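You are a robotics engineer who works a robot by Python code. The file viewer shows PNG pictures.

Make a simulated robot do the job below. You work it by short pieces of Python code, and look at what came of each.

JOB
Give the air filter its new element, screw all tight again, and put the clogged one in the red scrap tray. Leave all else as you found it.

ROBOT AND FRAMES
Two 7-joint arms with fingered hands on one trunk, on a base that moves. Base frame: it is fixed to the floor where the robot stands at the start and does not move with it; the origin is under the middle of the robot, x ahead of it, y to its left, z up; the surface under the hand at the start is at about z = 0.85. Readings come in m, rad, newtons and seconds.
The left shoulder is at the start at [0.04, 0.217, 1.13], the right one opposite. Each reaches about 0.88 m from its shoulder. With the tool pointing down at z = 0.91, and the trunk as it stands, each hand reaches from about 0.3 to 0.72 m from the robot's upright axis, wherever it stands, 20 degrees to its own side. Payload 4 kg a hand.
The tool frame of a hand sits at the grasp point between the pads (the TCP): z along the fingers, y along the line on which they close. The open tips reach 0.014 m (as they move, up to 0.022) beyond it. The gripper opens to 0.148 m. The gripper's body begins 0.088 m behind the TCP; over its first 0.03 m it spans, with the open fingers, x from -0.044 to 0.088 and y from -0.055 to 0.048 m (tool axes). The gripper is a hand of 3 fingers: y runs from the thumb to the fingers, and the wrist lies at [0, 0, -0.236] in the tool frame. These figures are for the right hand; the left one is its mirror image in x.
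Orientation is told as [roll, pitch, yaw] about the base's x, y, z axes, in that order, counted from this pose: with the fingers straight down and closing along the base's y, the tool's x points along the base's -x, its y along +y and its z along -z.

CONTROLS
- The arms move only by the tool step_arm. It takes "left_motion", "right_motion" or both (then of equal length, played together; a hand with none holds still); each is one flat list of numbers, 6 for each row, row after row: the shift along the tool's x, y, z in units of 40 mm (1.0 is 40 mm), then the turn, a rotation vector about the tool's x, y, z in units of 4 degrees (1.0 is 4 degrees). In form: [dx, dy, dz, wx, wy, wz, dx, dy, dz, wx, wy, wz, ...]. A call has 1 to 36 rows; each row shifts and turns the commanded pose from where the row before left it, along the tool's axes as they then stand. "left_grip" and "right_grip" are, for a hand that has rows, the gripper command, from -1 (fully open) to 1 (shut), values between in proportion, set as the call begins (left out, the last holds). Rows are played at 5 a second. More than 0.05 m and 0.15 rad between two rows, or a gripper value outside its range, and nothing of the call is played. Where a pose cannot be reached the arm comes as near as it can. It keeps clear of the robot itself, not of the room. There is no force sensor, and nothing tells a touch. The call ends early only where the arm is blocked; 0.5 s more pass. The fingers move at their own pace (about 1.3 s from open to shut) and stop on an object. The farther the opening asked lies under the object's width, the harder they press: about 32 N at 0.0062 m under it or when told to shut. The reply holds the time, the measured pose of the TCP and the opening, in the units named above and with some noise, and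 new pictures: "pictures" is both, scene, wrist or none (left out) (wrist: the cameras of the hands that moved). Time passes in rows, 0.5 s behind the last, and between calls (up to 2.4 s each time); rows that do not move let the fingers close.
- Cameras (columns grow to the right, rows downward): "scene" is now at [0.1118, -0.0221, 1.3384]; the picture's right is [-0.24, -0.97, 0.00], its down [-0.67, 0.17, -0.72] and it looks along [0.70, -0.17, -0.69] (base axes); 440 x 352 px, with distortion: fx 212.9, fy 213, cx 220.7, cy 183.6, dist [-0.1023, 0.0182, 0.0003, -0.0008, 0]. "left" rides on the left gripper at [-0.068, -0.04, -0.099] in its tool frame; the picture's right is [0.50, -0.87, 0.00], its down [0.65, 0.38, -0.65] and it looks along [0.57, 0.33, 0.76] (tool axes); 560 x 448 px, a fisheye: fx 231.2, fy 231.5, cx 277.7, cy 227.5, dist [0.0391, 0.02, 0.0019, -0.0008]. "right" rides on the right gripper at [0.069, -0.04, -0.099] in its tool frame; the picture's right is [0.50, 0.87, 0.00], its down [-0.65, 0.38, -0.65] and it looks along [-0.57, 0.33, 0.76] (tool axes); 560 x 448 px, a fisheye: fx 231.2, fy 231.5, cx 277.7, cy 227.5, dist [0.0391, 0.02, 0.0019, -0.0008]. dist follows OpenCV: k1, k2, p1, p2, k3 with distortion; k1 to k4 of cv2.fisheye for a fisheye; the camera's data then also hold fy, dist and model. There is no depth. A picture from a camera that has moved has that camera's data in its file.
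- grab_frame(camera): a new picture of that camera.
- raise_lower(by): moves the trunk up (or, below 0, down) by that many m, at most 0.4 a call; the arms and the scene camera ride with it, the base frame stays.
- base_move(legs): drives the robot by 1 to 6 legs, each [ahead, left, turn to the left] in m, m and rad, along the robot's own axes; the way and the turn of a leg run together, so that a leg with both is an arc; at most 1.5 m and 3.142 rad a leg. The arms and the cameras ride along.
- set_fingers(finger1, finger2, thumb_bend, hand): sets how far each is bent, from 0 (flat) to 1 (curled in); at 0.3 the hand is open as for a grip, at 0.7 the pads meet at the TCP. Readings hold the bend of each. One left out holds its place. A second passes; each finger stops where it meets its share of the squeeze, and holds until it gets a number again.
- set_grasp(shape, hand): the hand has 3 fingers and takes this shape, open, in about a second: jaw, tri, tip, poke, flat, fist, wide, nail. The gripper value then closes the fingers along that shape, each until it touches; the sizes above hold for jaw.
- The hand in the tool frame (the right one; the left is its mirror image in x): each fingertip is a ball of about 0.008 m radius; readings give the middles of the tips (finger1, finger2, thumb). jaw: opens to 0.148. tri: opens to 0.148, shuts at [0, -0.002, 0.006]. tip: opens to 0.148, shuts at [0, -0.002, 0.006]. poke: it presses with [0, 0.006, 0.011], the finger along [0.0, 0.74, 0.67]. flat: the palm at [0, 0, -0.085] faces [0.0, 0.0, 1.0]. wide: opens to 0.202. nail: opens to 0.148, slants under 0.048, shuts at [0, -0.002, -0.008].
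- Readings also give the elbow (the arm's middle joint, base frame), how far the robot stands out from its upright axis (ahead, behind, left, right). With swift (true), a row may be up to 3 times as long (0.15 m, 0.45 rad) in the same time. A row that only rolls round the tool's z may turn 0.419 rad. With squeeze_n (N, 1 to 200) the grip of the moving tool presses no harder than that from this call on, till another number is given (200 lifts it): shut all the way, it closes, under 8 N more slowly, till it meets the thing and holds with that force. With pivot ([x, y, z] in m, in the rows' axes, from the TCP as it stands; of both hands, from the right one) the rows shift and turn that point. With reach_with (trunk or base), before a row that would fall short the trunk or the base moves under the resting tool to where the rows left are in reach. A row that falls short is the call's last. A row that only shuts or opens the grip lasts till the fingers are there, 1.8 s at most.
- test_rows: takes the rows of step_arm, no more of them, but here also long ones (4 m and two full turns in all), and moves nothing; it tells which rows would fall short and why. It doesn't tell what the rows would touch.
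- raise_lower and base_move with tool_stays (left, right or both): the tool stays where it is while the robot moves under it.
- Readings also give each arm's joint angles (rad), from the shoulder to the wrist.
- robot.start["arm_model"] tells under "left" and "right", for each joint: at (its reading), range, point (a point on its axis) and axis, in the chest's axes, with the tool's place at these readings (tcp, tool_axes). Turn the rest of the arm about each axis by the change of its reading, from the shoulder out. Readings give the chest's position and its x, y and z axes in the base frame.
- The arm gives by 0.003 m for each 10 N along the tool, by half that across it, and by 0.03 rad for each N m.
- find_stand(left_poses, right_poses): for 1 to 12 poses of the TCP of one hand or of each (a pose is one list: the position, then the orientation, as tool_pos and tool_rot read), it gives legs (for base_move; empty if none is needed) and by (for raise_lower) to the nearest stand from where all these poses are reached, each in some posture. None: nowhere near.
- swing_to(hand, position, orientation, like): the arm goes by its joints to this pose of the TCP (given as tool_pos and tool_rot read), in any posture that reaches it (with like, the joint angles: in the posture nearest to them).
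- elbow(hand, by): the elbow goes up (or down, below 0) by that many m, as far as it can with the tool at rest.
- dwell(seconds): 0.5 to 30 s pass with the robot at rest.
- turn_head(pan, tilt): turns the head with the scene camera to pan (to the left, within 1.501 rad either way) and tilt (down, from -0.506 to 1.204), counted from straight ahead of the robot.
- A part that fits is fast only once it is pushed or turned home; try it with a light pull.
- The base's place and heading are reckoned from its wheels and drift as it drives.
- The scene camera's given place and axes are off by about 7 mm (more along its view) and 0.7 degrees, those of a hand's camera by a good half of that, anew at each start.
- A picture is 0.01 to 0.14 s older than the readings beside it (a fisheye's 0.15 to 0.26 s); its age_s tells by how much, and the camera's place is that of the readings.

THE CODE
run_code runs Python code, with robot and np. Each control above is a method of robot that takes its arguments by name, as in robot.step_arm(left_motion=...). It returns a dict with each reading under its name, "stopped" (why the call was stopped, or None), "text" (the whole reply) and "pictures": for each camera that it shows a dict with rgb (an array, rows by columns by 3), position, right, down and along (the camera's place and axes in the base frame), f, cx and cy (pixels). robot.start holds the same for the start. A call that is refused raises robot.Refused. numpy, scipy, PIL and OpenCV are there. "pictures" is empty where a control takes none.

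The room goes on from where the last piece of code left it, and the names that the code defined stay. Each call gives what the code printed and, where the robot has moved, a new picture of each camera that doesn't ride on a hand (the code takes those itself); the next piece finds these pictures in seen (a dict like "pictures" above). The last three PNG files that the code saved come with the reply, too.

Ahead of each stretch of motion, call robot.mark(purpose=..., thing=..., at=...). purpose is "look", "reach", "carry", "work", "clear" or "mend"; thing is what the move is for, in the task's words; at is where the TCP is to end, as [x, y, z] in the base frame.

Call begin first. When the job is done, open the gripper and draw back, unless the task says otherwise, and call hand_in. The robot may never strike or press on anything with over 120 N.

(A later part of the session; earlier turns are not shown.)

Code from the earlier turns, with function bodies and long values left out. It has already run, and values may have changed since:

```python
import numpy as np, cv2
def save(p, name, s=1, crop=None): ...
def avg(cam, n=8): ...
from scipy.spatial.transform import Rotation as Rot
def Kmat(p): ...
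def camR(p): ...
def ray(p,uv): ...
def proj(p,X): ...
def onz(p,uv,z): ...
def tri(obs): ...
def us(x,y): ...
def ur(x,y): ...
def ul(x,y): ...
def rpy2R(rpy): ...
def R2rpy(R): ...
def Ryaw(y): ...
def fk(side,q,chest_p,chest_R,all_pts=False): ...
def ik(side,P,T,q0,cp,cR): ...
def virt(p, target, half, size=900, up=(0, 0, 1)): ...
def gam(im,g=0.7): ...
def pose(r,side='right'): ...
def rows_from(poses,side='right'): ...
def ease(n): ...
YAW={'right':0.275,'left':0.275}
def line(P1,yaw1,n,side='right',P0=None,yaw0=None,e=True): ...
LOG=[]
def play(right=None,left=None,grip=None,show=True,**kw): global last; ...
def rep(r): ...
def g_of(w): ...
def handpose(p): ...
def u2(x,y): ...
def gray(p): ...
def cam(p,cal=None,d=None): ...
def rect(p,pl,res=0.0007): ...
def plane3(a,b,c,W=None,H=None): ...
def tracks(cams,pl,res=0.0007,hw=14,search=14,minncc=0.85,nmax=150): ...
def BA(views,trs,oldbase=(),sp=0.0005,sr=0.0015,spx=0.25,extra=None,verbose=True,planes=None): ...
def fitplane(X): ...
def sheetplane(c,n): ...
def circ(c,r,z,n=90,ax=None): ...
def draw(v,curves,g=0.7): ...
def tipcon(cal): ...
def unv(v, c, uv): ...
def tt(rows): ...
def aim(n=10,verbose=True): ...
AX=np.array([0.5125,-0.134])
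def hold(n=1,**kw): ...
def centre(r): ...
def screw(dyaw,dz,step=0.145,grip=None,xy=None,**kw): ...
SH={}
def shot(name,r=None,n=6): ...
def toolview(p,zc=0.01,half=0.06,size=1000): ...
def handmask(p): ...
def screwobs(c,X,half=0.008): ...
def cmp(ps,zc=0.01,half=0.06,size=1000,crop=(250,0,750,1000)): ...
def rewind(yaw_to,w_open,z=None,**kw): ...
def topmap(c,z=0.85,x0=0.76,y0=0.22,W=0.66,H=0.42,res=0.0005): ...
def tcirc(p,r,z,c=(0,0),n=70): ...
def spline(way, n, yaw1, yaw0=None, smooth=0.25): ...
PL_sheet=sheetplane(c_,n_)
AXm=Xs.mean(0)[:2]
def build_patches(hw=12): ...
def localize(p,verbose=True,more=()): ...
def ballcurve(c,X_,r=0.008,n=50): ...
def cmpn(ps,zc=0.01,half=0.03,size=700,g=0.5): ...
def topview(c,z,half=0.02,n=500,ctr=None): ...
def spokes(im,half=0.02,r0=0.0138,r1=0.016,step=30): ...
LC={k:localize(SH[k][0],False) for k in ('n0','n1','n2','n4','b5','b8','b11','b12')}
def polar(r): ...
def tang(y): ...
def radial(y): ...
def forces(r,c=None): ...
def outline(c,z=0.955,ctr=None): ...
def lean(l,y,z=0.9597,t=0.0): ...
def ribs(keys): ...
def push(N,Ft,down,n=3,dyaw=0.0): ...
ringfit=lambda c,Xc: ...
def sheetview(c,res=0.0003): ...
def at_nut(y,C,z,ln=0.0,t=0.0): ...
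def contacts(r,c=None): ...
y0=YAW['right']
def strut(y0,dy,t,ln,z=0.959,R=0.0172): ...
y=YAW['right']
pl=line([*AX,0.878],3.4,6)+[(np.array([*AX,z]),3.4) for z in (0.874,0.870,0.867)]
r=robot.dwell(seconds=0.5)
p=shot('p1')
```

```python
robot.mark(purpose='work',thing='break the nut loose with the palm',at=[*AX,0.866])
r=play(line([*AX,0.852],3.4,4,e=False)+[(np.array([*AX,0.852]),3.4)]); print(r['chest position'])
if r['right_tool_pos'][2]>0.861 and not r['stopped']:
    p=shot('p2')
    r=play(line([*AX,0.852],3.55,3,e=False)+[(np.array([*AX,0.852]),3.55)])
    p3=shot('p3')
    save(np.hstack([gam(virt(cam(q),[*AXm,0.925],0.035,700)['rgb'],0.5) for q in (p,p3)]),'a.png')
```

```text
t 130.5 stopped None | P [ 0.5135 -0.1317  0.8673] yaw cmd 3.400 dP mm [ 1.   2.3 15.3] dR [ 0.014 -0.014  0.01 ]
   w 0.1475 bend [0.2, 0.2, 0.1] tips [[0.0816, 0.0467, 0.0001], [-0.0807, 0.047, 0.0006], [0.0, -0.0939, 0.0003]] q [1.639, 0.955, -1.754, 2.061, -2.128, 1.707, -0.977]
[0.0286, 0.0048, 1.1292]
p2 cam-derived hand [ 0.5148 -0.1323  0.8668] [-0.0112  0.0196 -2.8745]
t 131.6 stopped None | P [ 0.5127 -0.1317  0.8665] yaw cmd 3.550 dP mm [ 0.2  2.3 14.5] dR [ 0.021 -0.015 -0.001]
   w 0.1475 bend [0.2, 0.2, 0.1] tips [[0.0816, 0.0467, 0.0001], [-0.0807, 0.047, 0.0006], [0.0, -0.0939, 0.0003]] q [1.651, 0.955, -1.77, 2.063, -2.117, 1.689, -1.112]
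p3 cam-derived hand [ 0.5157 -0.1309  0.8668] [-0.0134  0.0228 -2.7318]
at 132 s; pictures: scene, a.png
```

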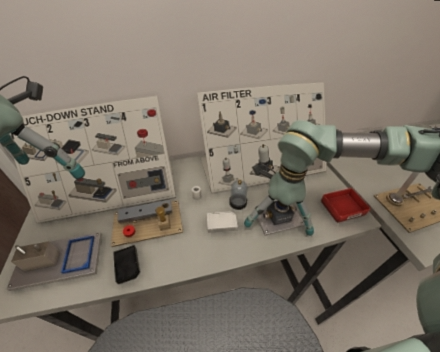

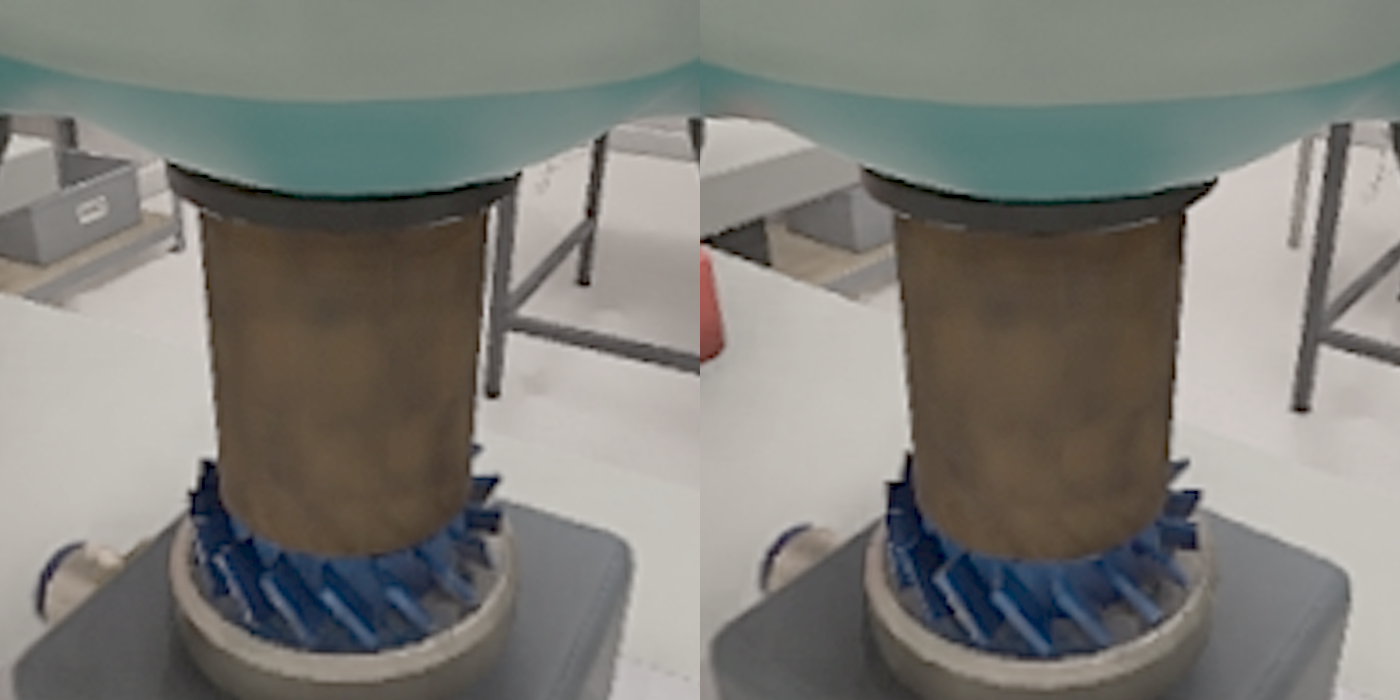

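```python
r=play(line([*AX,0.846],3.6,2,e=False)+line([*AX,0.846],4.075,5,P0=[*AX,0.846],yaw0=3.6,e=False)+[(np.array([*AX,0.846]),4.075)])
p=shot('p4')
save(np.hstack([gam(virt(cam(q),[*AXm,0.925],0.035,700)['rgb'],0.5) for q in (p3,p)]),'a.png')
```

```text
t 133.6 stopped None | P [ 0.5135 -0.131   0.8674] yaw cmd 4.075 dP mm [ 1.   3.  21.4] dR [ 0.019 -0.022 -0.003]
   w 0.1475 bend [0.2, 0.2, 0.1] tips [[0.0816, 0.0467, 0.0001], [-0.0807, 0.047, 0.0006], [0.0, -0.0939, 0.0003]] q [1.688, 0.946, -1.85, 2.056, -2.093, 1.614, -1.6]
p4 cam-derived hand [ 0.5152 -0.1307  0.8661] [ 0.0039  0.029  -2.212 ]
at 134 s; pictures: scene, a.png
```

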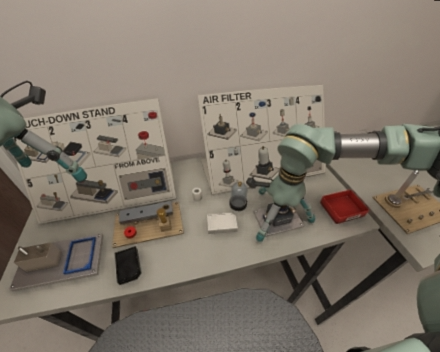

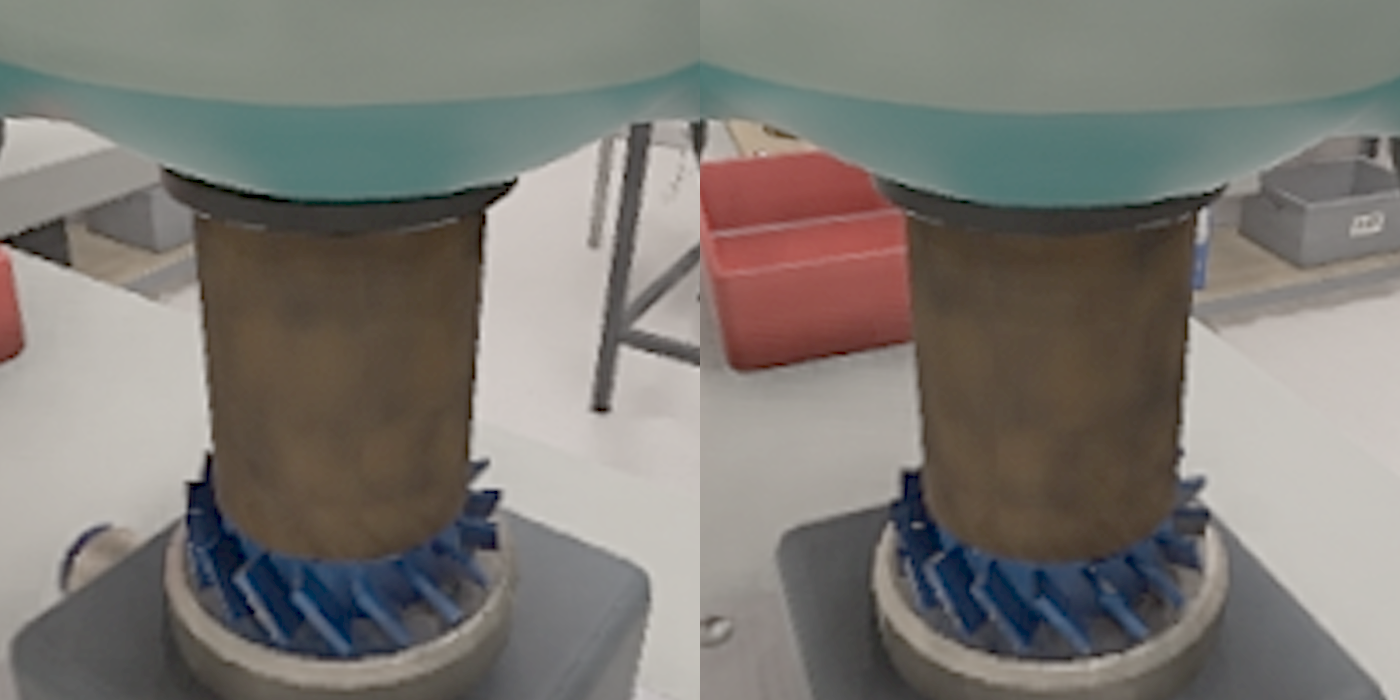

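```python
robot.mark(purpose='reach',thing='nut (back up to the finger grip)',at=[*AX,0.959])
r=play([(np.array([*AX,z]),4.075) for z in (0.86,0.88,0.905,0.93,0.95,0.959,0.959)],grip=g_of(0.07)); print(polar(r))
p=shot('p5'); p['w']=0.07; LC['p5']=localize(p)
v=virt(LC['p5'],[*AXm,0.935],0.035,900)
save(draw(v,[circ(AXm,0.013,0.955),circ(AXm,0.0157,0.942),circ(AXm,0.0035,0.955,30)],0.5),'a.png'); save(ribs(['n22','p0','p5']),'b.png')
```

```text
t 135.6 stopped None | P [ 0.5131 -0.1341  0.9585] yaw cmd 4.075 dP mm [ 0.6 -0.1 -0.5] dR [-0.003  0.004  0.01 ]
   w 0.0782 bend [0.51, 0.49, 0.48] tips [[0.0374, 0.0203, 0.0066], [-0.0419, 0.0235, 0.0058], [-0.0006, -0.0484, 0.0058]] q [1.902, 0.941, -1.81, 2.049, -1.962, 1.826, -1.733]
[(42.5, -1.1, 6.6), (48.0, 0.6, 5.8), (48.4, -0.6, 5.8)]
p5 cam-derived hand [ 0.5142 -0.1348  0.9573] [-0.0027 -0.0012 -2.1999]
loc: n 36 screws [0.9, 0.44, 0.86] [0.19 0.8 ] med 0.09 | hand [ 0.5141 -0.1337  0.9569] tilt [0.0011 0.0038] yaw -2.1989 | hand-axis mm [0.19 0.36]
at 136 s; pictures: scene, a.png, b.png
```

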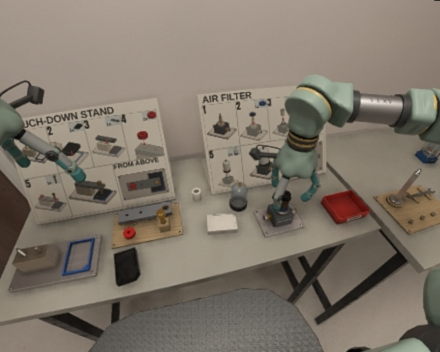

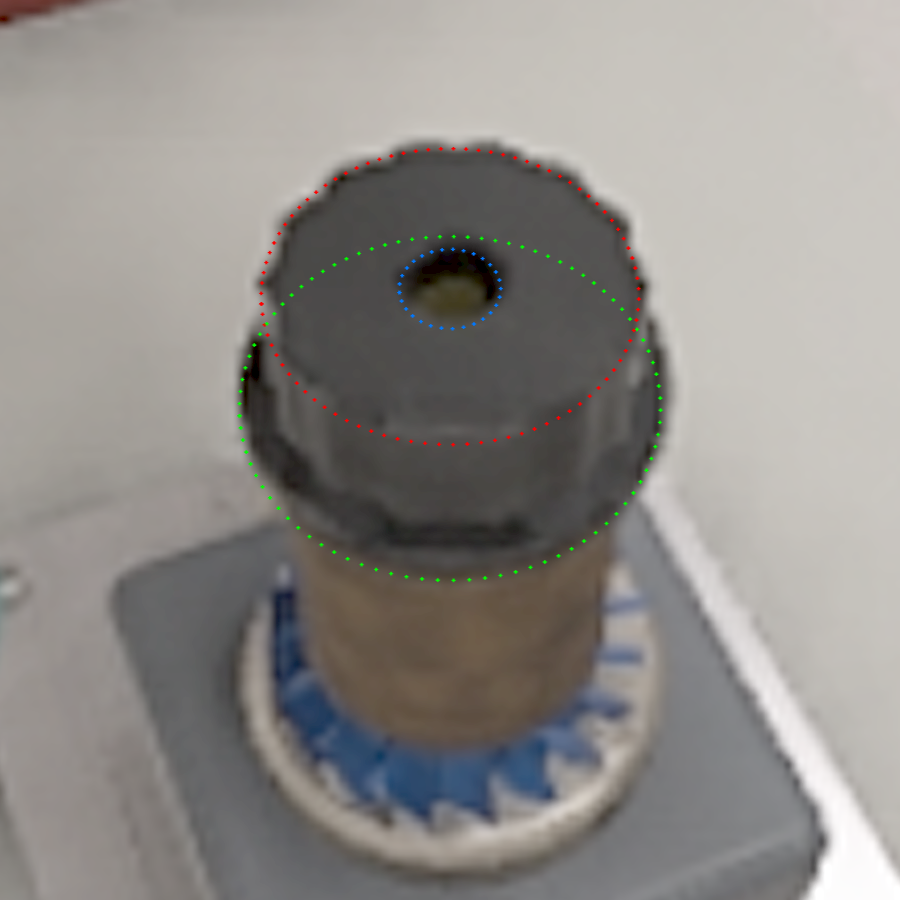

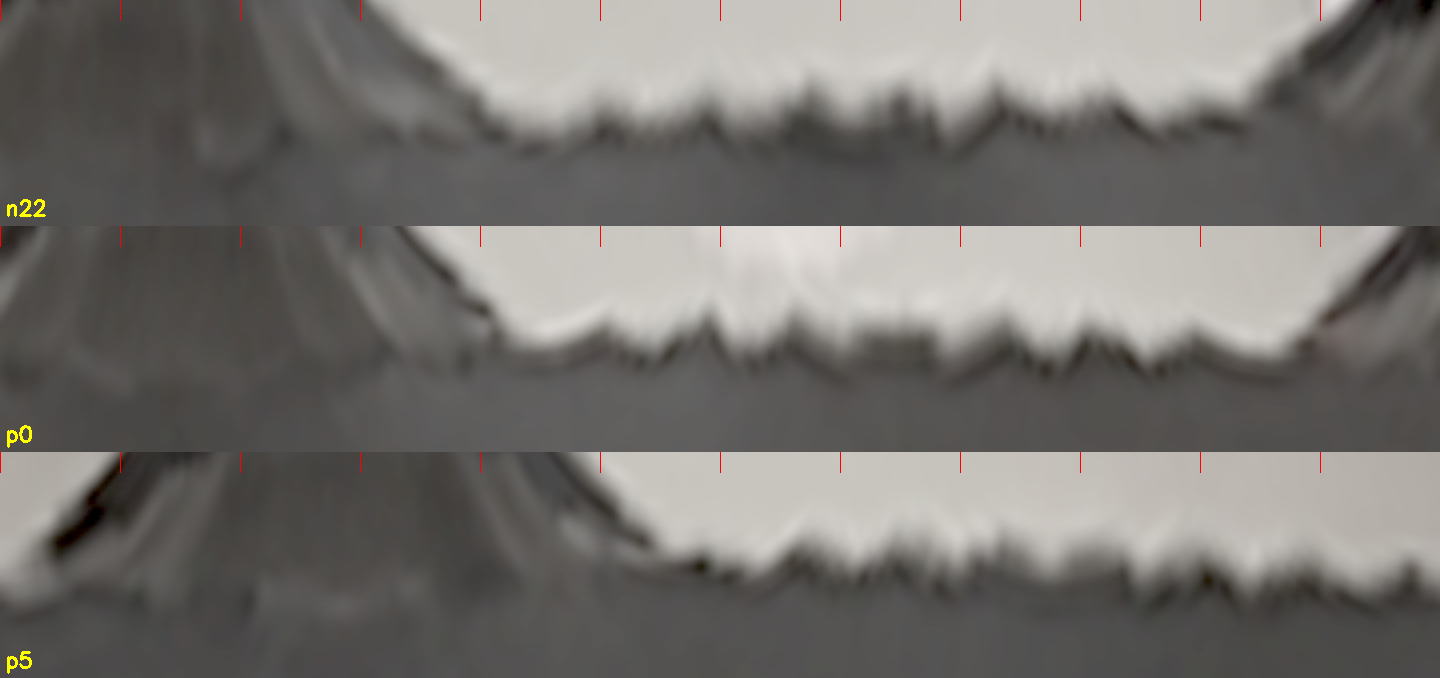

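```python
Cq=np.array([-0.0105,-0.003]); y=YAW['right']
def contacts(r,c=None):
    P,T=pose(r); ax=AX
    if c is not None: P,T,ax=c['P'],c['T'],AXm
    C=(T.T@(np.r_[ax,P[2]-0.005]-P))[:2]; out=[]
    for q in np.array(r['right_fingertips']):
        e=q[:2]-C; a=np.degrees(np.arctan2(q[1],q[0]))
        out.append('R %.1f lead %.0f z %.4f'%(np.linalg.norm(e)*1000,(a-np.degrees(np.arctan2(e[1],e[0]))+180)%360-180,(P+T@q)[2]-0.0018))
    print('   nut in tool',np.round(C*1000,1),' | '.join(out))
robot.mark(purpose='reach',thing='nut (grip its flange off-centre)',at=list(at_nut(y,Cq,0.9538)[0]))
r=play(line(at_nut(y,Cq,0.9538)[0],y,3),grip=g_of(0.058)); contacts(r)
r=hold(grip=g_of(0.005)); print(polar(r)); contacts(r)
p=shot('q0'); p['w']=0.03; LC['q0']=localize(p); contacts(r,LC['q0'])
save(gam(virt(LC['q0'],[*AXm,0.945],0.035,800)['rgb'],0.5),'a.png'); save(ribs(['p5','q0']),'b.png')
```

```text
t 137.0 stopped None | P [ 0.522  -0.1273  0.9513] yaw cmd 4.075 dP mm [ 0.8  0.  -2.5] dR [-0.003  0.004  0.008]
   w 0.0576 bend [0.55, 0.54, 0.55] tips [[0.0307, 0.0177, 0.0063], [-0.0328, 0.0186, 0.0059], [-0.0002, -0.0373, 0.0072]] q [1.881, 0.916, -1.812, 2.016, -1.965, 1.81, -1.733]
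   nut in tool [-11.   -3.7] R 46.9 lead 3 z 0.9430 | R 31.2 lead 16 z 0.9437 | R 35.3 lead -18 z 0.9423
t 138.3 stopped None | P [ 0.5244 -0.1229  0.9521] yaw cmd 4.075 dP mm [ 3.2  4.4 -1.7] dR [-0.001 -0.002  0.008]
   w 0.0227 bend [0.74, 0.74, 0.65] tips [[0.0039, -0.0001, -0.0034], [0.0009, 0.0086, -0.0052], [-0.0008, -0.0141, 0.0031]] q [1.881, 0.913, -1.81, 2.012, -1.967, 1.806, -1.731]
[(3.3, -2.0, -3.4), (3.5, -7.9, -5.2), (14.1, -0.8, 3.1)]
   nut in tool [-16.   -3.1] R 20.1 lead -10 z 0.9537 | R 20.5 lead 49 z 0.9555 | R 18.7 lead -57 z 0.9472
q0 cam-derived hand [ 0.5269 -0.1235  0.9515] [ 0.0016 -0.0006 -2.1995]
loc: n 45 screws [0.87, 0.46, 0.42, 0.87] [0.08 1.28] med 0.11 | hand [ 0.5247 -0.1246  0.9508] tilt [ 0.0024 -0.0002] yaw -2.1987 | hand-axis mm [10.74  9.45]
   nut in tool [-14.   -3.1] R 18.1 lead -11 z 0.9524 | R 18.9 lead 46 z 0.9542 | R 17.1 lead -53 z 0.9459
at 138 s; pictures: scene, a.png, b.png
```

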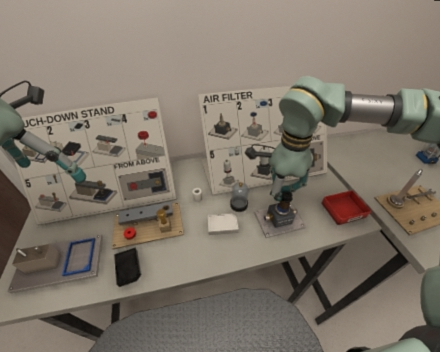

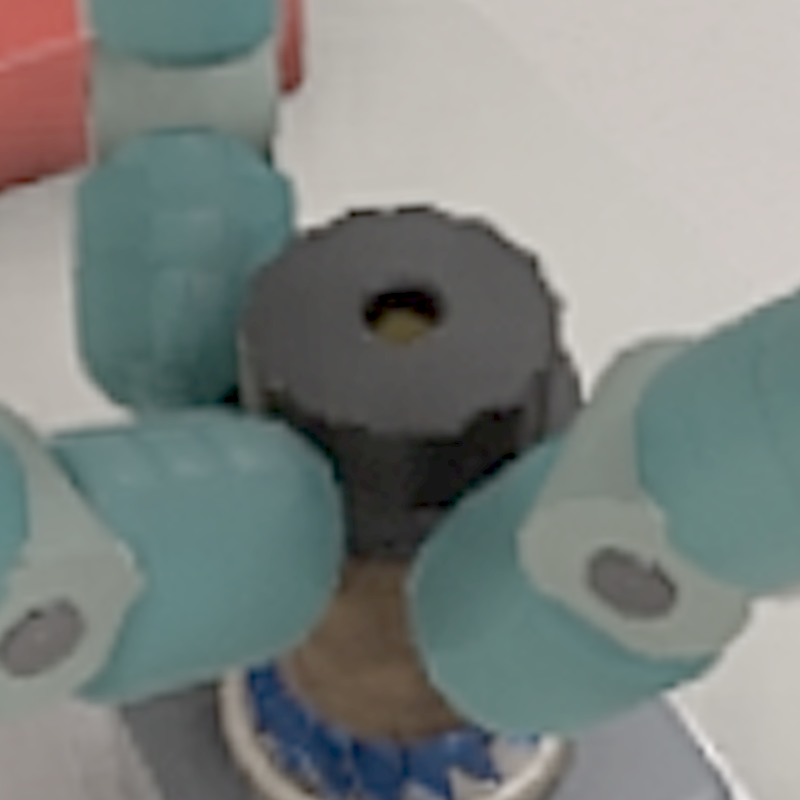

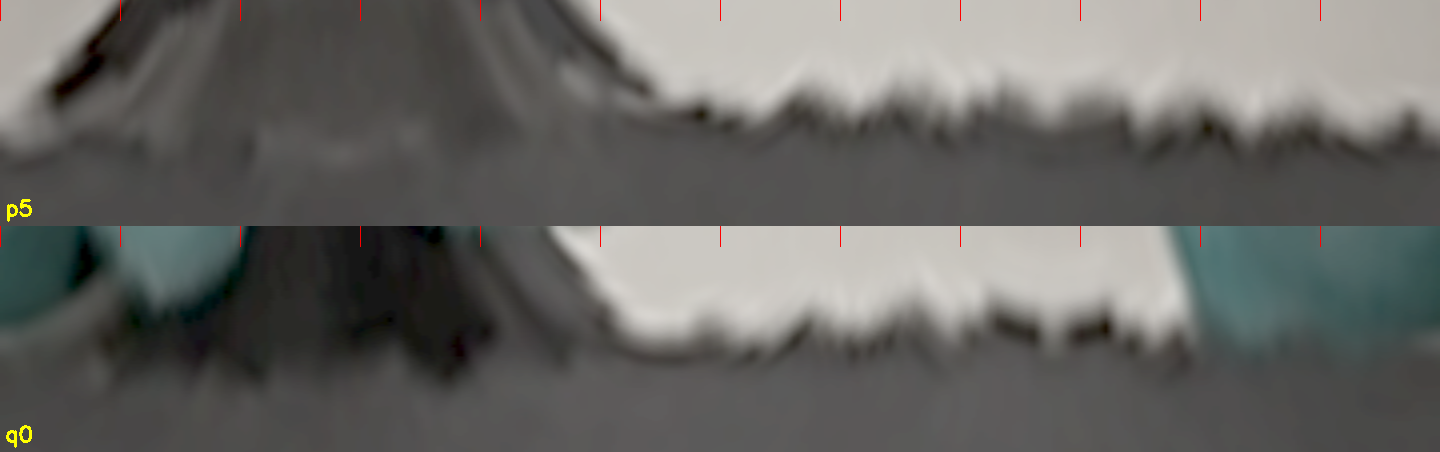

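```python
y=YAW['right']
robot.mark(purpose='mend',thing='nut (fingers slid round; seat the thumb on the knurl)',at=list(lean(0.017,y,0.9615)[0]))
r=hold(grip=g_of(0.07)); print(polar(r))
r=play(line(lean(0.0015,y,0.962)[0],y,3),grip=g_of(0.044)); print(polar(r)); contacts(r)
r=robot.set_fingers(finger1=0.615,finger2=0.615,thumb_bend=0.607,hand='right'); last=r; rep(r); print(polar(r)); contacts(r)
```

```text
t 140.0 stopped None | P [ 0.5219 -0.1269  0.9505] yaw cmd 4.075 dP mm [ 0.7  0.4 -3.3] dR [-0.001  0.004  0.008]
   w 0.0701 bend [0.52, 0.51, 0.51] tips [[0.0359, 0.0214, 0.0049], [-0.0379, 0.0216, 0.0063], [-0.0001, -0.0425, 0.006]] q [1.881, 0.916, -1.812, 2.016, -1.965, 1.81, -1.733]
[(41.8, 0.6, 4.9), (43.6, 0.2, 6.3), (42.5, -0.1, 6.0)]
t 141.3 stopped None | P [ 0.514  -0.1342  0.9593] yaw cmd 4.075 dP mm [ 0.3  0.7 -2.7] dR [-0.001  0.004  0.008]
   w 0.0439 bend [0.58, 0.58, 0.58] tips [[0.0262, 0.0148, 0.0064], [-0.0262, 0.0149, 0.0058], [0.0001, -0.0297, 0.0058]] q [1.906, 0.942, -1.81, 2.049, -1.96, 1.829, -1.737]
[(30.1, -0.3, 6.4), (30.1, 0.2, 5.8), (29.7, 0.1, 5.8)]
   nut in tool [-0.7 -1.3] R 31.4 lead -1 z 0.9510 | R 30.2 lead 3 z 0.9517 | R 28.4 lead -1 z 0.9518
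t 142.1 stopped None | P [ 0.5139 -0.1345  0.9593] yaw cmd 4.075 dP mm [ 0.2  0.4 -2.7] dR [-0.001  0.004  0.008]
   w 0.0293 bend [0.61, 0.61, 0.6] tips [[0.0204, 0.0124, 0.0053], [-0.0217, 0.0115, 0.0061], [0.0007, -0.0262, 0.0066]] q [1.906, 0.944, -1.81, 2.051, -1.96, 1.829, -1.737]
[(23.9, 0.5, 5.3), (24.5, 0.9, 6.1), (26.2, 0.7, 6.6)]
   nut in tool [-0.4 -1.4] R 25.0 lead -2 z 0.9521 | R 24.9 lead 3 z 0.9514 | R 24.8 lead -1 z 0.9510
at 142 s; pictures: scene
```

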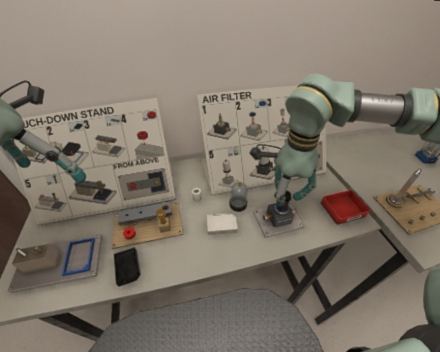

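```python
print(last['text'])
p=robot.grab_frame(camera='right')
from PIL import Image
print(p.keys())
Image.fromarray(p['pictures']['right']['rgb']).resize((1120,896),Image.LANCZOS).save('now.png')
```

```text
t: 142.1
left_tool_pos: [0.3666, 0.3451, 1.121]
left_tool_rot: [0.001, 0.0, 0.274]
left_grip_width: 0.1481
left_shape: jaw
left_bend: [0.3, 0.3, 0.3]
left_fingertips: [[-0.0717, 0.0411, 0.0064], [0.0703, 0.0407, 0.0051], [0.0001, -0.0828, 0.0062]]
left_joint angles: [2.229, 0.813, -1.745, 1.874, -1.799, 2.152, -1.255]
left_elbow: [0.1533, 0.5151, 1.3001]
right_tool_pos: [0.5139, -0.1345, 0.9593]
right_tool_rot: [-0.003, -0.003, -2.2]
right_grip_width: 0.0293
right_shape: fingers
right_bend: [0.61, 0.61, 0.6]
right_fingertips: [[0.0204, 0.0124, 0.0053], [-0.0217, 0.0115, 0.0061], [0.0007, -0.0262, 0.0066]]
right_joint angles: [1.906, 0.944, -1.81, 2.051, -1.96, 1.829, -1.737]
right_elbow: [0.4195, -0.4029, 1.2098]
trunk travel left (down, up): [-0.307, 0.199]
robot x, y, heading: [0.0266, 0.0036, 0.273]
stands out: [0.513, 0.276, 0.532, 0.566]
chest position: [0.032, 0.0045, 1.1363]
chest axes: [[0.9625, 0.2714, -0.004], [-0.2714, 0.9625, 0.0002], [0.0039, 0.0009, 1.0]]
head pan, tilt: [-0.244, 0.761]
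dict_keys(['stopped', 'text', 'taken', 'pictures'])
at 142 s; pictures: now.png
```

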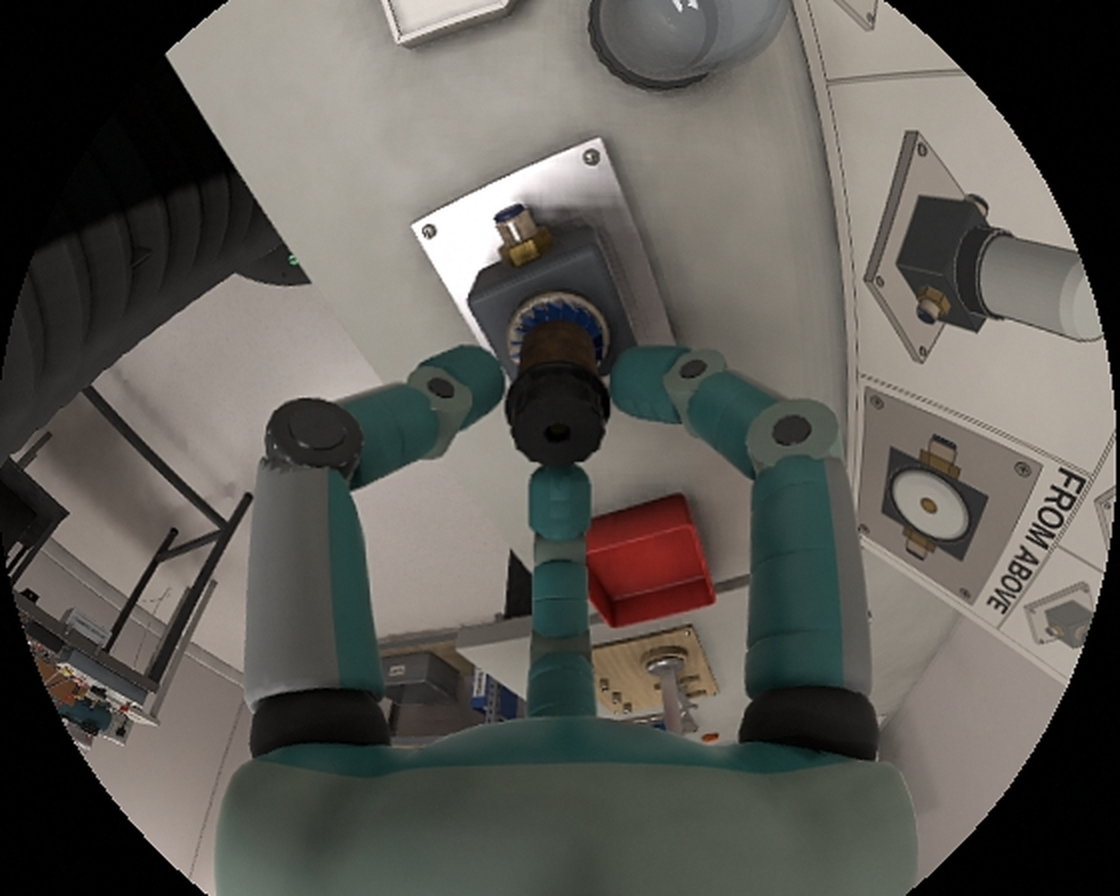

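```python
print(list(SH.keys())); print(list(LC.keys()))
print(PL_sheet)
s=avg('scene',8)
Image.fromarray(s['rgb'].astype(np.uint8)).resize((1320,1056),Image.LANCZOS).save('scene.png')
```

```text
['b1', 'b2', 'b3', 'b3p', 'b4o', 'b4', 'b5', 'b6', 'b7', 'b8', 'b9', 'b10', 'b11', 'b12', 'b13', 'b14', 'b15', 'b16', 'n0', 'n1', 'n2', 'n3', 'n4', 'n5', 'n6', 'n7', 'n8', 'n9', 'n10', 'n11', 'n12', 'n13', 'n14', 'n15', 'n16', 'n17', 'n18', 'n19', 'n20', 'n21', 'n22', 'n23', 'n24', 'p0', 'p1', 'p2', 'p3', 'p4', 'p5', 'q0']
['n0', 'n1', 'n2', 'n4', 'b5', 'b8', 'b11', 'b12', 'n6', 'n7', 'n5', 'n8', 'n9', 'n10', 'n11', 'n12', 'n13', 'n14', 'n15', 'n16', 'n17', 'n18', 'n19', 'n20', 'n21', 'n22', 'n23', 'n24', 'p0', 'p1', 'p5', 'q0']
(array([0.7406, 0.1301, 1.1199]), array([ 0.2925, -0.9563,  0.    ]), array([-0.4787, -0.1464, -0.8657]), 0.46, 0.33)
at 142 s; pictures: scene.png
```

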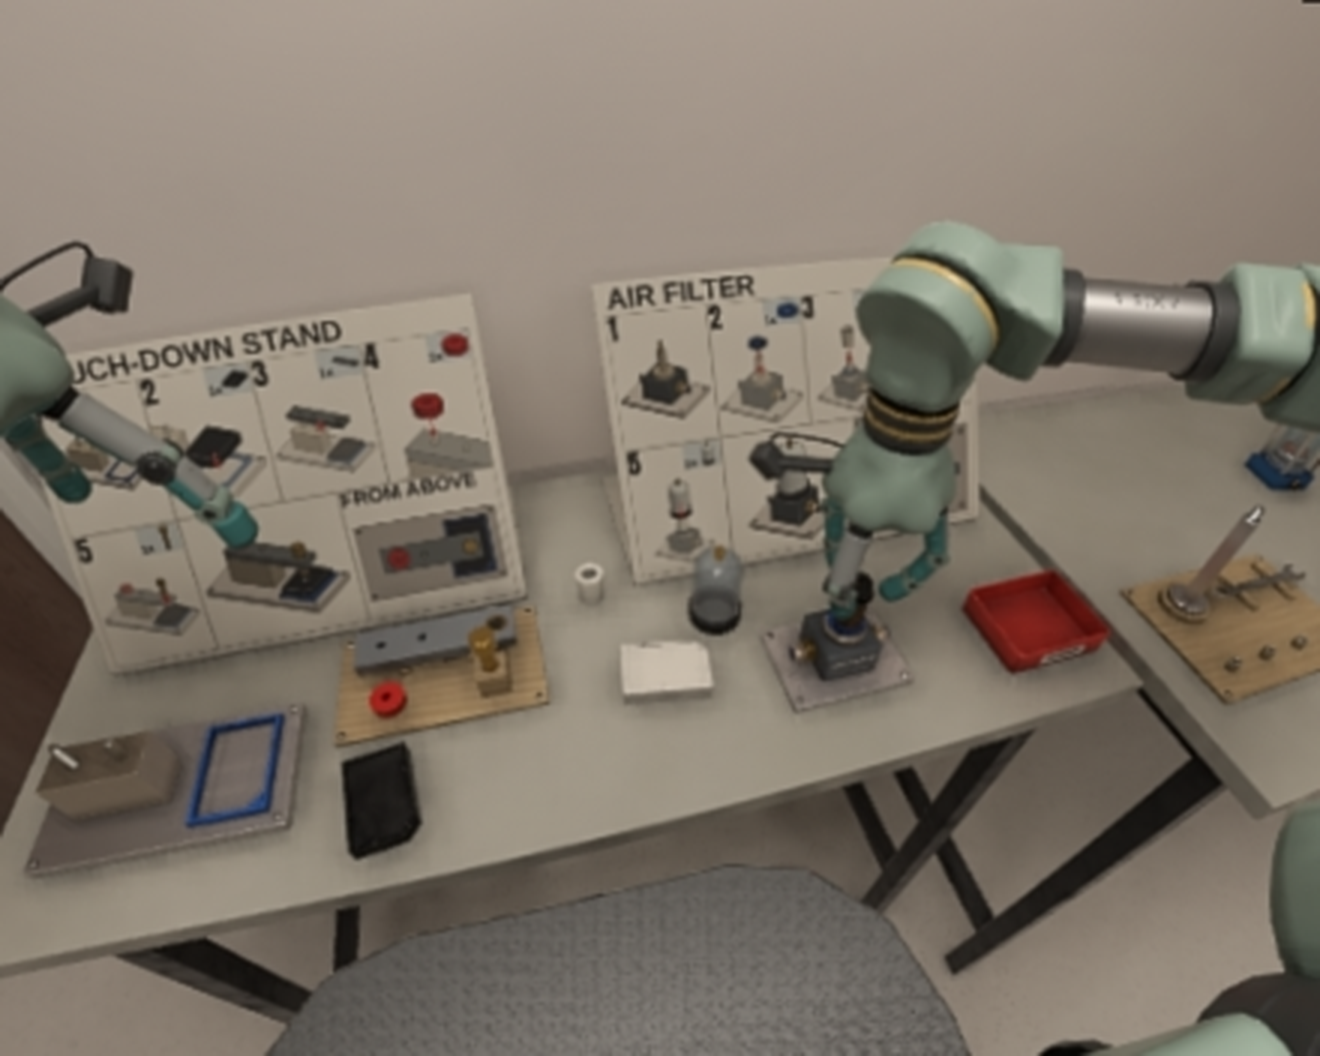

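```python
def rectc(p,pl,res=0.0004):
    o,u,v,W,H=pl; nx,ny=int(W/res),int(H/res)
    a,b=np.meshgrid(np.arange(nx)*res,np.arange(ny)*res)
    X=o+a[...,None]*u+b[...,None]*v
    uv=proj(p,X.reshape(-1,3)).reshape(ny,nx,2).astype(np.float32)
    return cv2.remap(p['rgb'],uv[...,0],uv[...,1],cv2.INTER_CUBIC)
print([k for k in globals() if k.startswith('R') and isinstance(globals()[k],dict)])
ims=[]
for k in ['R1','R2','R3','R4']:
    if k in globals() and isinstance(globals()[k],dict):
        try: ims.append(rectc(cam(globals()[k]),PL_sheet,0.0006))
        except Exception as e: print(k,e)
print(len(ims))
while len(ims)<4: ims.append(np.zeros_like(ims[0]))
Image.fromarray(np.vstack([np.hstack(ims[:2]),np.hstack(ims[2:4])])).save('sheet.png')
```

```text
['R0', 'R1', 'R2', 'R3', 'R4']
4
at 142 s; pictures: sheet.png
```

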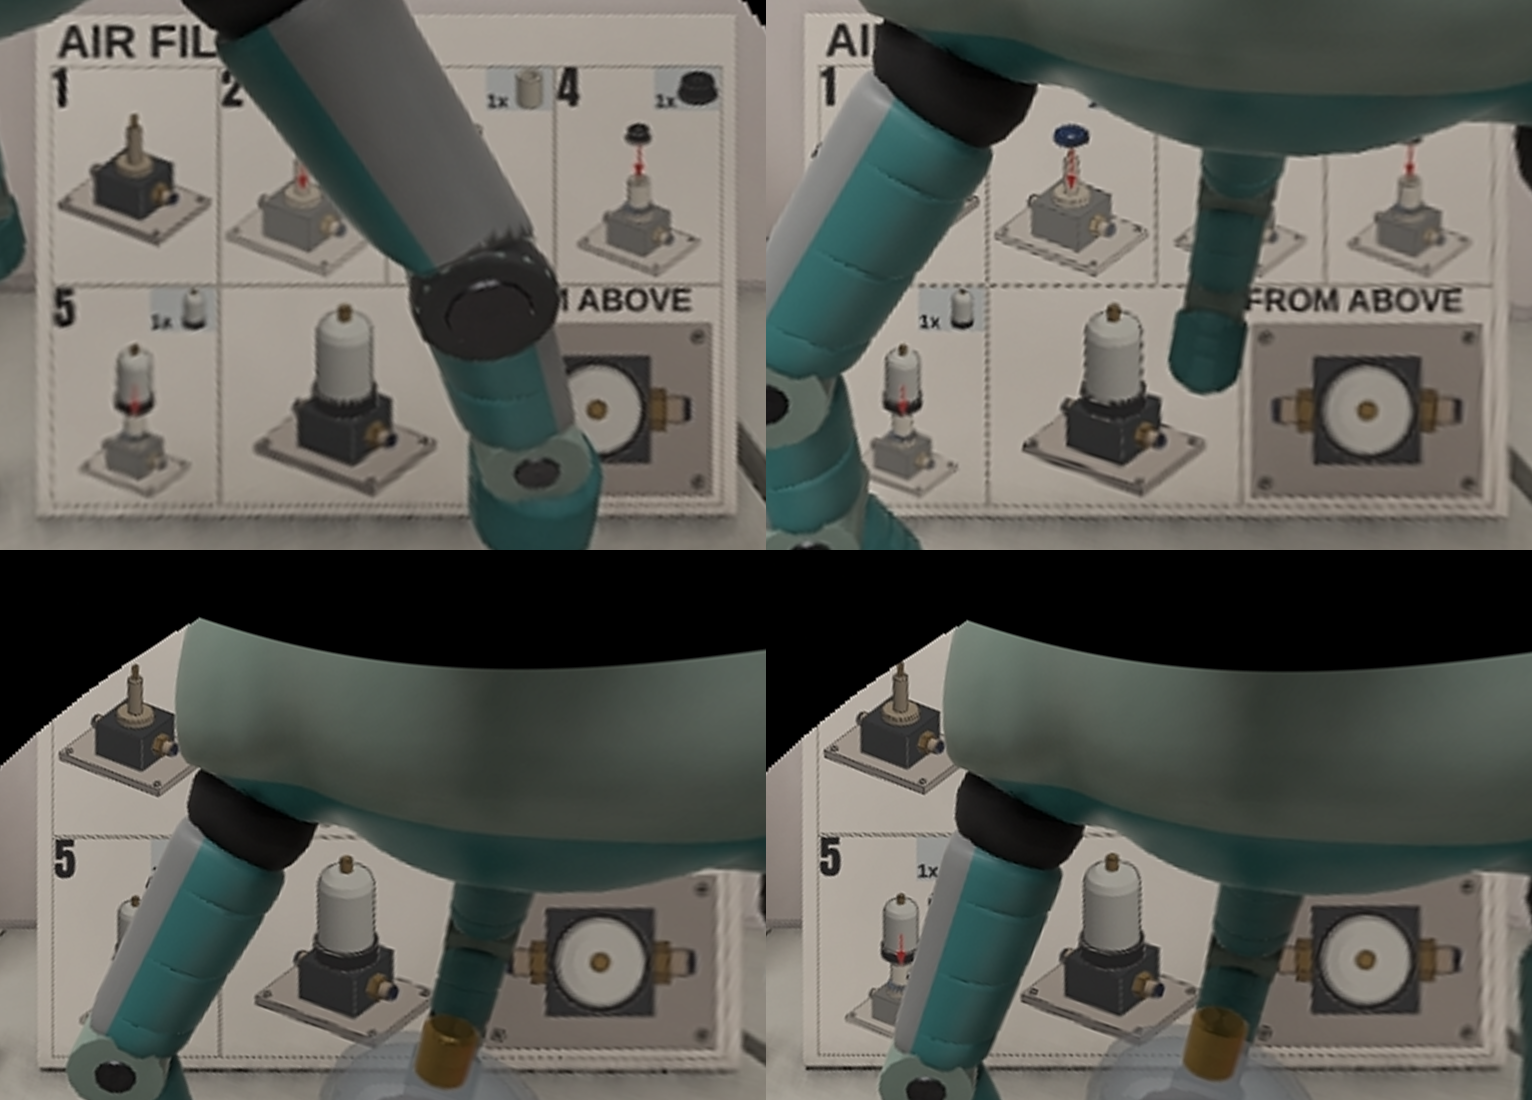

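```python
for i,(r,Pc,y) in enumerate(LOG):
    P,T=pose(r); t=np.array(r['right_fingertips'])
    rho=np.hypot(t[:,0],t[:,1])*1000; an=(np.degrees(np.arctan2(t[:,1],t[:,0]))-np.array([30,150,270])+180)%360-180
    d=(P-Pc)*1000; e=Rot.from_matrix(T@Ryaw(y).T).as_rotvec()
    print('%3d t%6.1f y%6.2f off(%5.1f,%5.1f) z%.4f | give r%5.1f t%5.1f z%5.1f dyaw%6.3f| rho %s ang %s tz %s b %s %s'%(i,r['t'],y,(Pc[:2]-AX)@radial(y)*1000,(Pc[:2]-AX)@tang(y)*1000,Pc[2],d[:2]@radial(y),d[:2]@tang(y),d[2],e[2],np.round(rho,1),np.round(an).astype(int),np.round(t[:,2]*1000,1),r['right_bend'],r['right_shape']))
print({k:v[1]['t'] for k,v in SH.items()})
```

```text
, 0.59] jaw
 15 t  55.0 y -0.75 off(  0.0,  0.0) z0.9455 | give r -0.3 t  0.2 z -0.7 dyaw 0.007| rho [41.7 41.5 42.4] ang [-1  0 -1] tz [6.3 6.1 6.3] b [0.52, 0.52, 0.51] jaw
 16 t  56.7 y -0.75 off(  0.0,  0.0) z0.9455 | give r -0.1 t -0.4 z -1.7 dyaw 0.011| rho [28.1 29.2 26.6] ang [ 0 -2  1] tz [5.4 4.6 4.9] b [0.6, 0.59, 0.59] jaw
 17 t  61.3 y  2.15 off(  0.0,  0.0) z0.9495 | give r -0.8 t -0.5 z -1.7 dyaw 0.004| rho [28.1 29.2 26.6] ang [ 0 -2  1] tz [5.4 4.6 4.9] b [0.6, 0.59, 0.59] jaw
 18 t  62.4 y  2.15 off(  0.0,  0.0) z0.9585 | give r -1.2 t  0.9 z -0.7 dyaw 0.000| rho [26.3 27.9 26.5] ang [-2 -4  0] tz [5.1 4.9 4.7] b [0.6, 0.6, 0.59] jaw
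 19 t  65.0 y  2.15 off(  0.0,  0.0) z1.0250 | give r  0.7 t -1.3 z -3.2 dyaw 0.000| rho [27.1 27.3 26.5] ang [-2 -1  0] tz [4.8 4.7 4.7] b [0.6, 0.6, 0.59] jaw
 20 t  68.6 y  0.35 off(-87.2, 87.7) z0.8920 | give r -2.2 t -1.3 z -1.1 dyaw 0.008| rho [26.5 27.3 26.5] ang [-1 -1  0] tz [4.9 4.7 4.7] b [0.6, 0.6, 0.59] jaw
 21 t  68.8 y  0.35 off(-87.2, 87.7) z0.8905 | give r -2.2 t -1.3 z  0.3 dyaw 0.008| rho [26.9 27.3 26.5] ang [ 1 -1  0] tz [5.4 4.7 4.7] b [0.6, 0.6, 0.59] jaw
 22 t  70.0 y  0.35 off(-87.2, 87.7) z0.8905 | give r -1.5 t  0.5 z -1.8 dyaw 0.008| rho [42.2 41.1 42.3] ang [0 0 0] tz [6.3 6.2 5.9] b [0.51, 0.52, 0.52] jaw
 23 t  73.4 y -0.75 off(  0.0,  0.0) z0.9800 | give r -1.9 t  1.2 z -1.3 dyaw 0.006| rho [41.7 41.1 42.3] ang [1 0 0] tz [5.4 6.2 5.9] b [0.52, 0.52, 0.52] jaw
 24 t  74.8 y -0.75 off(  0.0,  0.0) z0.9585 | give r -0.7 t  0.2 z -2.0 dyaw 0.006| rho [31.8 30.9 30.6] ang [0 0 0] tz [6.3 6.  6. ] b [0.57, 0.57, 0.58] jaw
 25 t  75.5 y -0.75 off(  0.0,  0.0) z0.9612 | give r  0.2 t  0.3 z -1.8 dyaw 0.006| rho [31.3 30.8 30.6] ang [-1  2  0] tz [6.6 6.3 6. ] b [0.57, 0.57, 0.58] jaw
 26 t  77.2 y -0.75 off(  0.0,  0.0) z0.9612 | give r  0.1 t -0.0 z -1.6 dyaw 0.006| rho [19.9 19.6 18.1] ang [0 0 0] tz [5.3 5.5 5.9] b [0.64, 0.64, 0.64] jaw
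 27 t  81.9 y  2.15 off(  0.0,  0.0) z0.9622 | give r 13.4 t -8.6 z -2.1 dyaw 0.003| rho [14.1 18.2  1.3] ang [153 101   0] tz [-7.2 -2.6  4.2] b [0.81, 0.76, 0.76] jaw
 28 t  83.4 y  2.15 off(  0.0,  0.0) z0.9760 | give r  0.4 t  0.4 z -1.7 dyaw 0.008| rho [29.5 30.  44.5] ang [-1 -1  0] tz [5.6 5.5 5.5] b [0.58, 0.58, 0.5] jaw
 29 t  85.0 y  2.15 off(  0.0,  0.0) z0.9590 | give r -0.8 t  0.5 z -2.6 dyaw 0.008| rho [28.1 28.6 29.1] ang [-2 -2 -1] tz [6.3 6.1 6.4] b [0.59, 0.59, 0.59] jaw
 30 t  86.5 y  2.15 off(  0.0,  0.0) z0.9590 | give r  1.1 t  1.3 z -0.9 dyaw 0.006| rho [16.5 17.6 17.6] ang [2 2 2] tz [4.3 4.7 4.4] b [0.66, 0.66, 0.63] jaw
 31 t  87.6 y  2.44 off(  0.0,  0.0) z0.9590 | give r  2.1 t -1.7 z  0.2 dyaw 0.001| rho [15.8 19.4 17.6] ang [19 14  2] tz [4.1 3.5 4.4] b [0.67, 0.65, 0.63] jaw
 32 t  88.6 y  2.58 off(  0.0,  4.0) z0.9570 | give r  1.7 t -4.1 z  2.2 dyaw 0.002| rho [17.3 18.1 17.6] ang [23 25  2] tz [3.5 4.4 4.4] b [0.67, 0.66, 0.63] jaw
 33 t  92.8 y  2.58 off(-17.0,  0.0) z0.9597 | give r  2.9 t -0.2 z -0.1 dyaw 0.010| rho [40.2 40.9 34.1] ang [ 1 -2  0] tz [5.9 5.8 7.2] b [0.52, 0.52, 0.57] fingers
 34 t  94.3 y  2.58 off(-27.0,  5.0) z0.9625 | give r 13.2 t -2.7 z -1.2 dyaw 0.007| rho [40.2 40.9 31.8] ang [ 1 -2  0] tz [5.9 5.8 5.7] b [0.52, 0.52, 0.57] fingers
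 35 t  95.6 y  2.58 off(-25.3,  8.3) z0.9586 | give r  7.8 t  0.7 z  0.8 dyaw 0.014| rho [40.2 40.9 32.1] ang [ 1 -2  0] tz [5.9 5.8 6.1] b [0.52, 0.52, 0.58] fingers
 36 t  97.2 y  2.58 off(-26.7,  9.2) z0.9552 | give r  8.6 t  1.6 z  0.2 dyaw 0.023| rho [40.2 40.9 32.8] ang [ 1 -2 -1] tz [5.9 5.8 2.6] b [0.52, 0.52, 0.53] fingers
 37 t  99.2 y  2.58 off(  0.0,  0.0) z0.9590 | give r  1.2 t  0.0 z -2.2 dyaw 0.008| rho [31.6 30.2 31.1] ang [ 0  0 -1] tz [6.4 5.4 6.1] b [0.57, 0.58, 0.57] jaw
 38 t 100.5 y  2.58 off(  0.0,  0.0) z0.9590 | give r -0.8 t -0.5 z -0.3 dyaw 0.007| rho [17.  15.7 17.4] ang [-1  0 -1] tz [3.8 4.4 4.5] b [0.66, 0.67, 0.63] jaw
 39 t 102.4 y  2.88 off(-11.0,  4.0) z0.9575 | give r  7.2 t -5.5 z  0.9 dyaw-0.002| rho [11.3 15.5 17.4] ang [ 8 27 -1] tz [3.2 1.5 4.5] b [0.7, 0.69, 0.63] jaw
 40 t 104.5 y  2.88 off( -5.5, -9.5) z0.9590 | give r -1.2 t  1.0 z -1.8 dyaw 0.009| rho [33.9 32.6 32.8] ang [ 0 -1  0] tz [6.6 6.9 6.6] b [0.56, 0.56, 0.57] jaw
 41 t 107.7 y  3.23 off( -6.1, -4.5) z0.9590 | give r  1.7 t -1.8 z  1.2 dyaw 0.002| rho [33.9 20.2 22.5] ang [  0 -13   1] tz [6.6 8.  7.8] b [0.56, 0.63, 0.64] fingers
 42 t 110.8 y  3.23 off(-27.0, -0.0) z0.9510 | give r  9.7 t  0.2 z -3.5 dyaw 0.015| rho [41.7 40.9 35.2] ang [ 0 -1  0] tz [6.2 6.2 6.2] b [0.52, 0.52, 0.55] fingers
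 43 t 113.0 y  3.23 off(-31.0,  8.0) z0.9570 | give r -3.6 t  1.0 z -0.1 dyaw 0.003| rho [41.7 40.9 12.8] ang [ 0 -1  1] tz [ 6.2  6.2 -1. ] b [0.52, 0.52, 0.63] fingers
 44 t 114.1 y  3.23 off(-31.0,  8.0) z0.9770 | give r-10.1 t  4.9 z -8.0 dyaw 0.006| rho [41.7 40.9 24. ] ang [ 0 -1  0] tz [6.2 6.2 4.7] b [0.52, 0.52, 0.61] fingers
 45 t 115.6 y  3.23 off(  0.0,  0.0) z0.9770 | give r -0.6 t  0.8 z -1.6 dyaw 0.008| rho [30.1 29.1 29.9] ang [-2  0 -2] tz [5.7 5.2 5.5] b [0.58, 0.59, 0.58] jaw
 46 t 117.3 y  3.23 off(  0.0,  0.0) z0.9590 | give r -0.5 t -1.3 z -2.1 dyaw 0.008| rho [29.5 29.1 29.9] ang [-1  0 -2] tz [6.  5.2 5.5] b [0.58, 0.58, 0.58] jaw
 47 t 118.6 y  3.23 off(  0.0,  0.0) z0.9590 | give r  0.5 t -0.8 z -0.1 dyaw 0.005| rho [17.5 15.8 17.6] ang [ 1 -1  1] tz [4.1 3.8 4.3] b [0.66, 0.66, 0.63] jaw
 48 t 121.0 y  2.98 off( -5.7, 12.2) z0.9580 | give r  5.0 t -6.0 z  1.1 dyaw 0.006| rho [20.6 13.6 18.8] ang [-19 -22   0] tz [4.6 4.1 5.3] b [0.65, 0.69, 0.63] jaw
 49 t 123.3 y  2.83 off(-16.8, 17.5) z0.9560 | give r 10.2 t -7.4 z  2.6 dyaw 0.011| rho [25.4  7.6 21.5] ang [-35 -54  -1] tz [3.  0.5 6. ] b [0.64, 0.73, 0.62] jaw
 50 t 125.3 y  3.40 off(  0.0,  0.0) z0.9610 | give r -0.7 t  0.1 z -3.3 dyaw 0.002| rho [58.2 57.7 58.4] ang [1 0 0] tz [6.6 5.5 5.9] b [0.43, 0.43, 0.43] jaw
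 51 t 128.9 y  3.40 off(  0.0,  0.0) z0.8670 | give r  0.5 t -1.6 z  1.9 dyaw 0.002| rho [94.  93.4 93.9] ang [0 0 0] tz [0.1 0.6 0.3] b [0.2, 0.2, 0.1] fingers
 52 t 130.5 y  3.40 off(  0.0,  0.0) z0.8520 | give r  2.0 t -1.6 z 15.3 dyaw 0.010| rho [94.  93.4 93.9] ang [0 0 0] tz [0.1 0.6 0.3] b [0.2, 0.2, 0.1] fingers
 53 t 131.6 y  3.55 off(  0.0,  0.0) z0.8520 | give r  2.0 t -1.1 z 14.5 dyaw-0.001| rho [94.  93.4 93.9] ang [0 0 0] tz [0.1 0.6 0.3] b [0.2, 0.2, 0.1] fingers
 54 t 133.6 y  4.08 off(  0.0,  0.0) z0.8460 | give r  1.0 t -3.0 z 21.4 dyaw-0.003| rho [94.  93.4 93.9] ang [0 0 0] tz [0.1 0.6 0.3] b [0.2, 0.2, 0.1] fingers
 55 t 135.6 y  4.08 off(  0.0,  0.0) z0.9590 | give r -0.5 t -0.3 z -0.5 dyaw 0.010| rho [42.6 48.  48.4] ang [-2  1 -1] tz [6.6 5.8 5.8] b [0.51, 0.49, 0.48] jaw
 56 t 137.0 y  4.08 off( -3.0,-10.5) z0.9538 | give r -0.6 t -0.5 z -2.5 dyaw 0.008| rho [35.4 37.7 37.3] ang [0 0 0] tz [6.3 5.9 7.2] b [0.55, 0.54, 0.55] jaw
 57 t 138.3 y  4.08 off( -3.0,-10.5) z0.9538 | give r  0.0 t -5.5 z -1.7 dyaw 0.008| rho [ 3.9  8.6 14.1] ang [-31 -66  -3] tz [-3.4 -5.2  3.1] b [0.74, 0.74, 0.65] jaw
 58 t 140.0 y  4.08 off( -3.0,-10.5) z0.9538 | give r -0.3 t -0.8 z -3.3 dyaw 0.008| rho [41.8 43.6 42.5] ang [1 0 0] tz [4.9 6.3 6. ] b [0.52, 0.51, 0.51] jaw
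 59 t 141.3 y  4.08 off( -1.5, -0.0) z0.9620 | give r  0.2 t -0.7 z -2.7 dyaw 0.008| rho [30.1 30.1 29.7] ang [-1  0  0] tz [6.4 5.8 5.8] b [0.58, 0.58, 0.58] jaw
{'b1': 11.5, 'b2': 15.2, 'b3': 18.9, 'b3p': 19.5, 'b4o': 24.2, 'b4': 26.6, 'b5': 31.2, 'b6': 35.8, 'b7': 41.5, 'b8': 46.2, 'b9': 51.0, 'b10': 56.7, 'b11': 61.3, 'b12': 62.4, 'b13': 65.0, 'b14': 68.6, 'b15': 68.8, 'b16': 70.0, 'n0': 73.4, 'n1': 74.8, 'n2': 77.2, 'n3': 81.9, 'n4': 83.4, 'n5': 85.0, 'n6': 86.5, 'n7': 87.6, 'n8': 88.6, 'n9': 90.1, 'n10': 92.8, 'n11': 94.3, 'n12': 95.6, 'n13': 95.6, 'n14': 96.1, 'n15': 97.7, 'n16': 100.5, 'n17': 102.9, 'n18': 105.8, 'n19': 107.7, 'n20': 110.8, 'n21': 113.0, 'n22': 116.1, 'n23': 121.0, 'n24': 123.3, 'p0': 126.7, 'p1': 129.4, 'p2': 130.5, 'p3': 131.6, 'p4': 133.6, 'p5': 135.6, 'q0': 138.3}
at 142 s; pictures: none, as the robot has not moved
```

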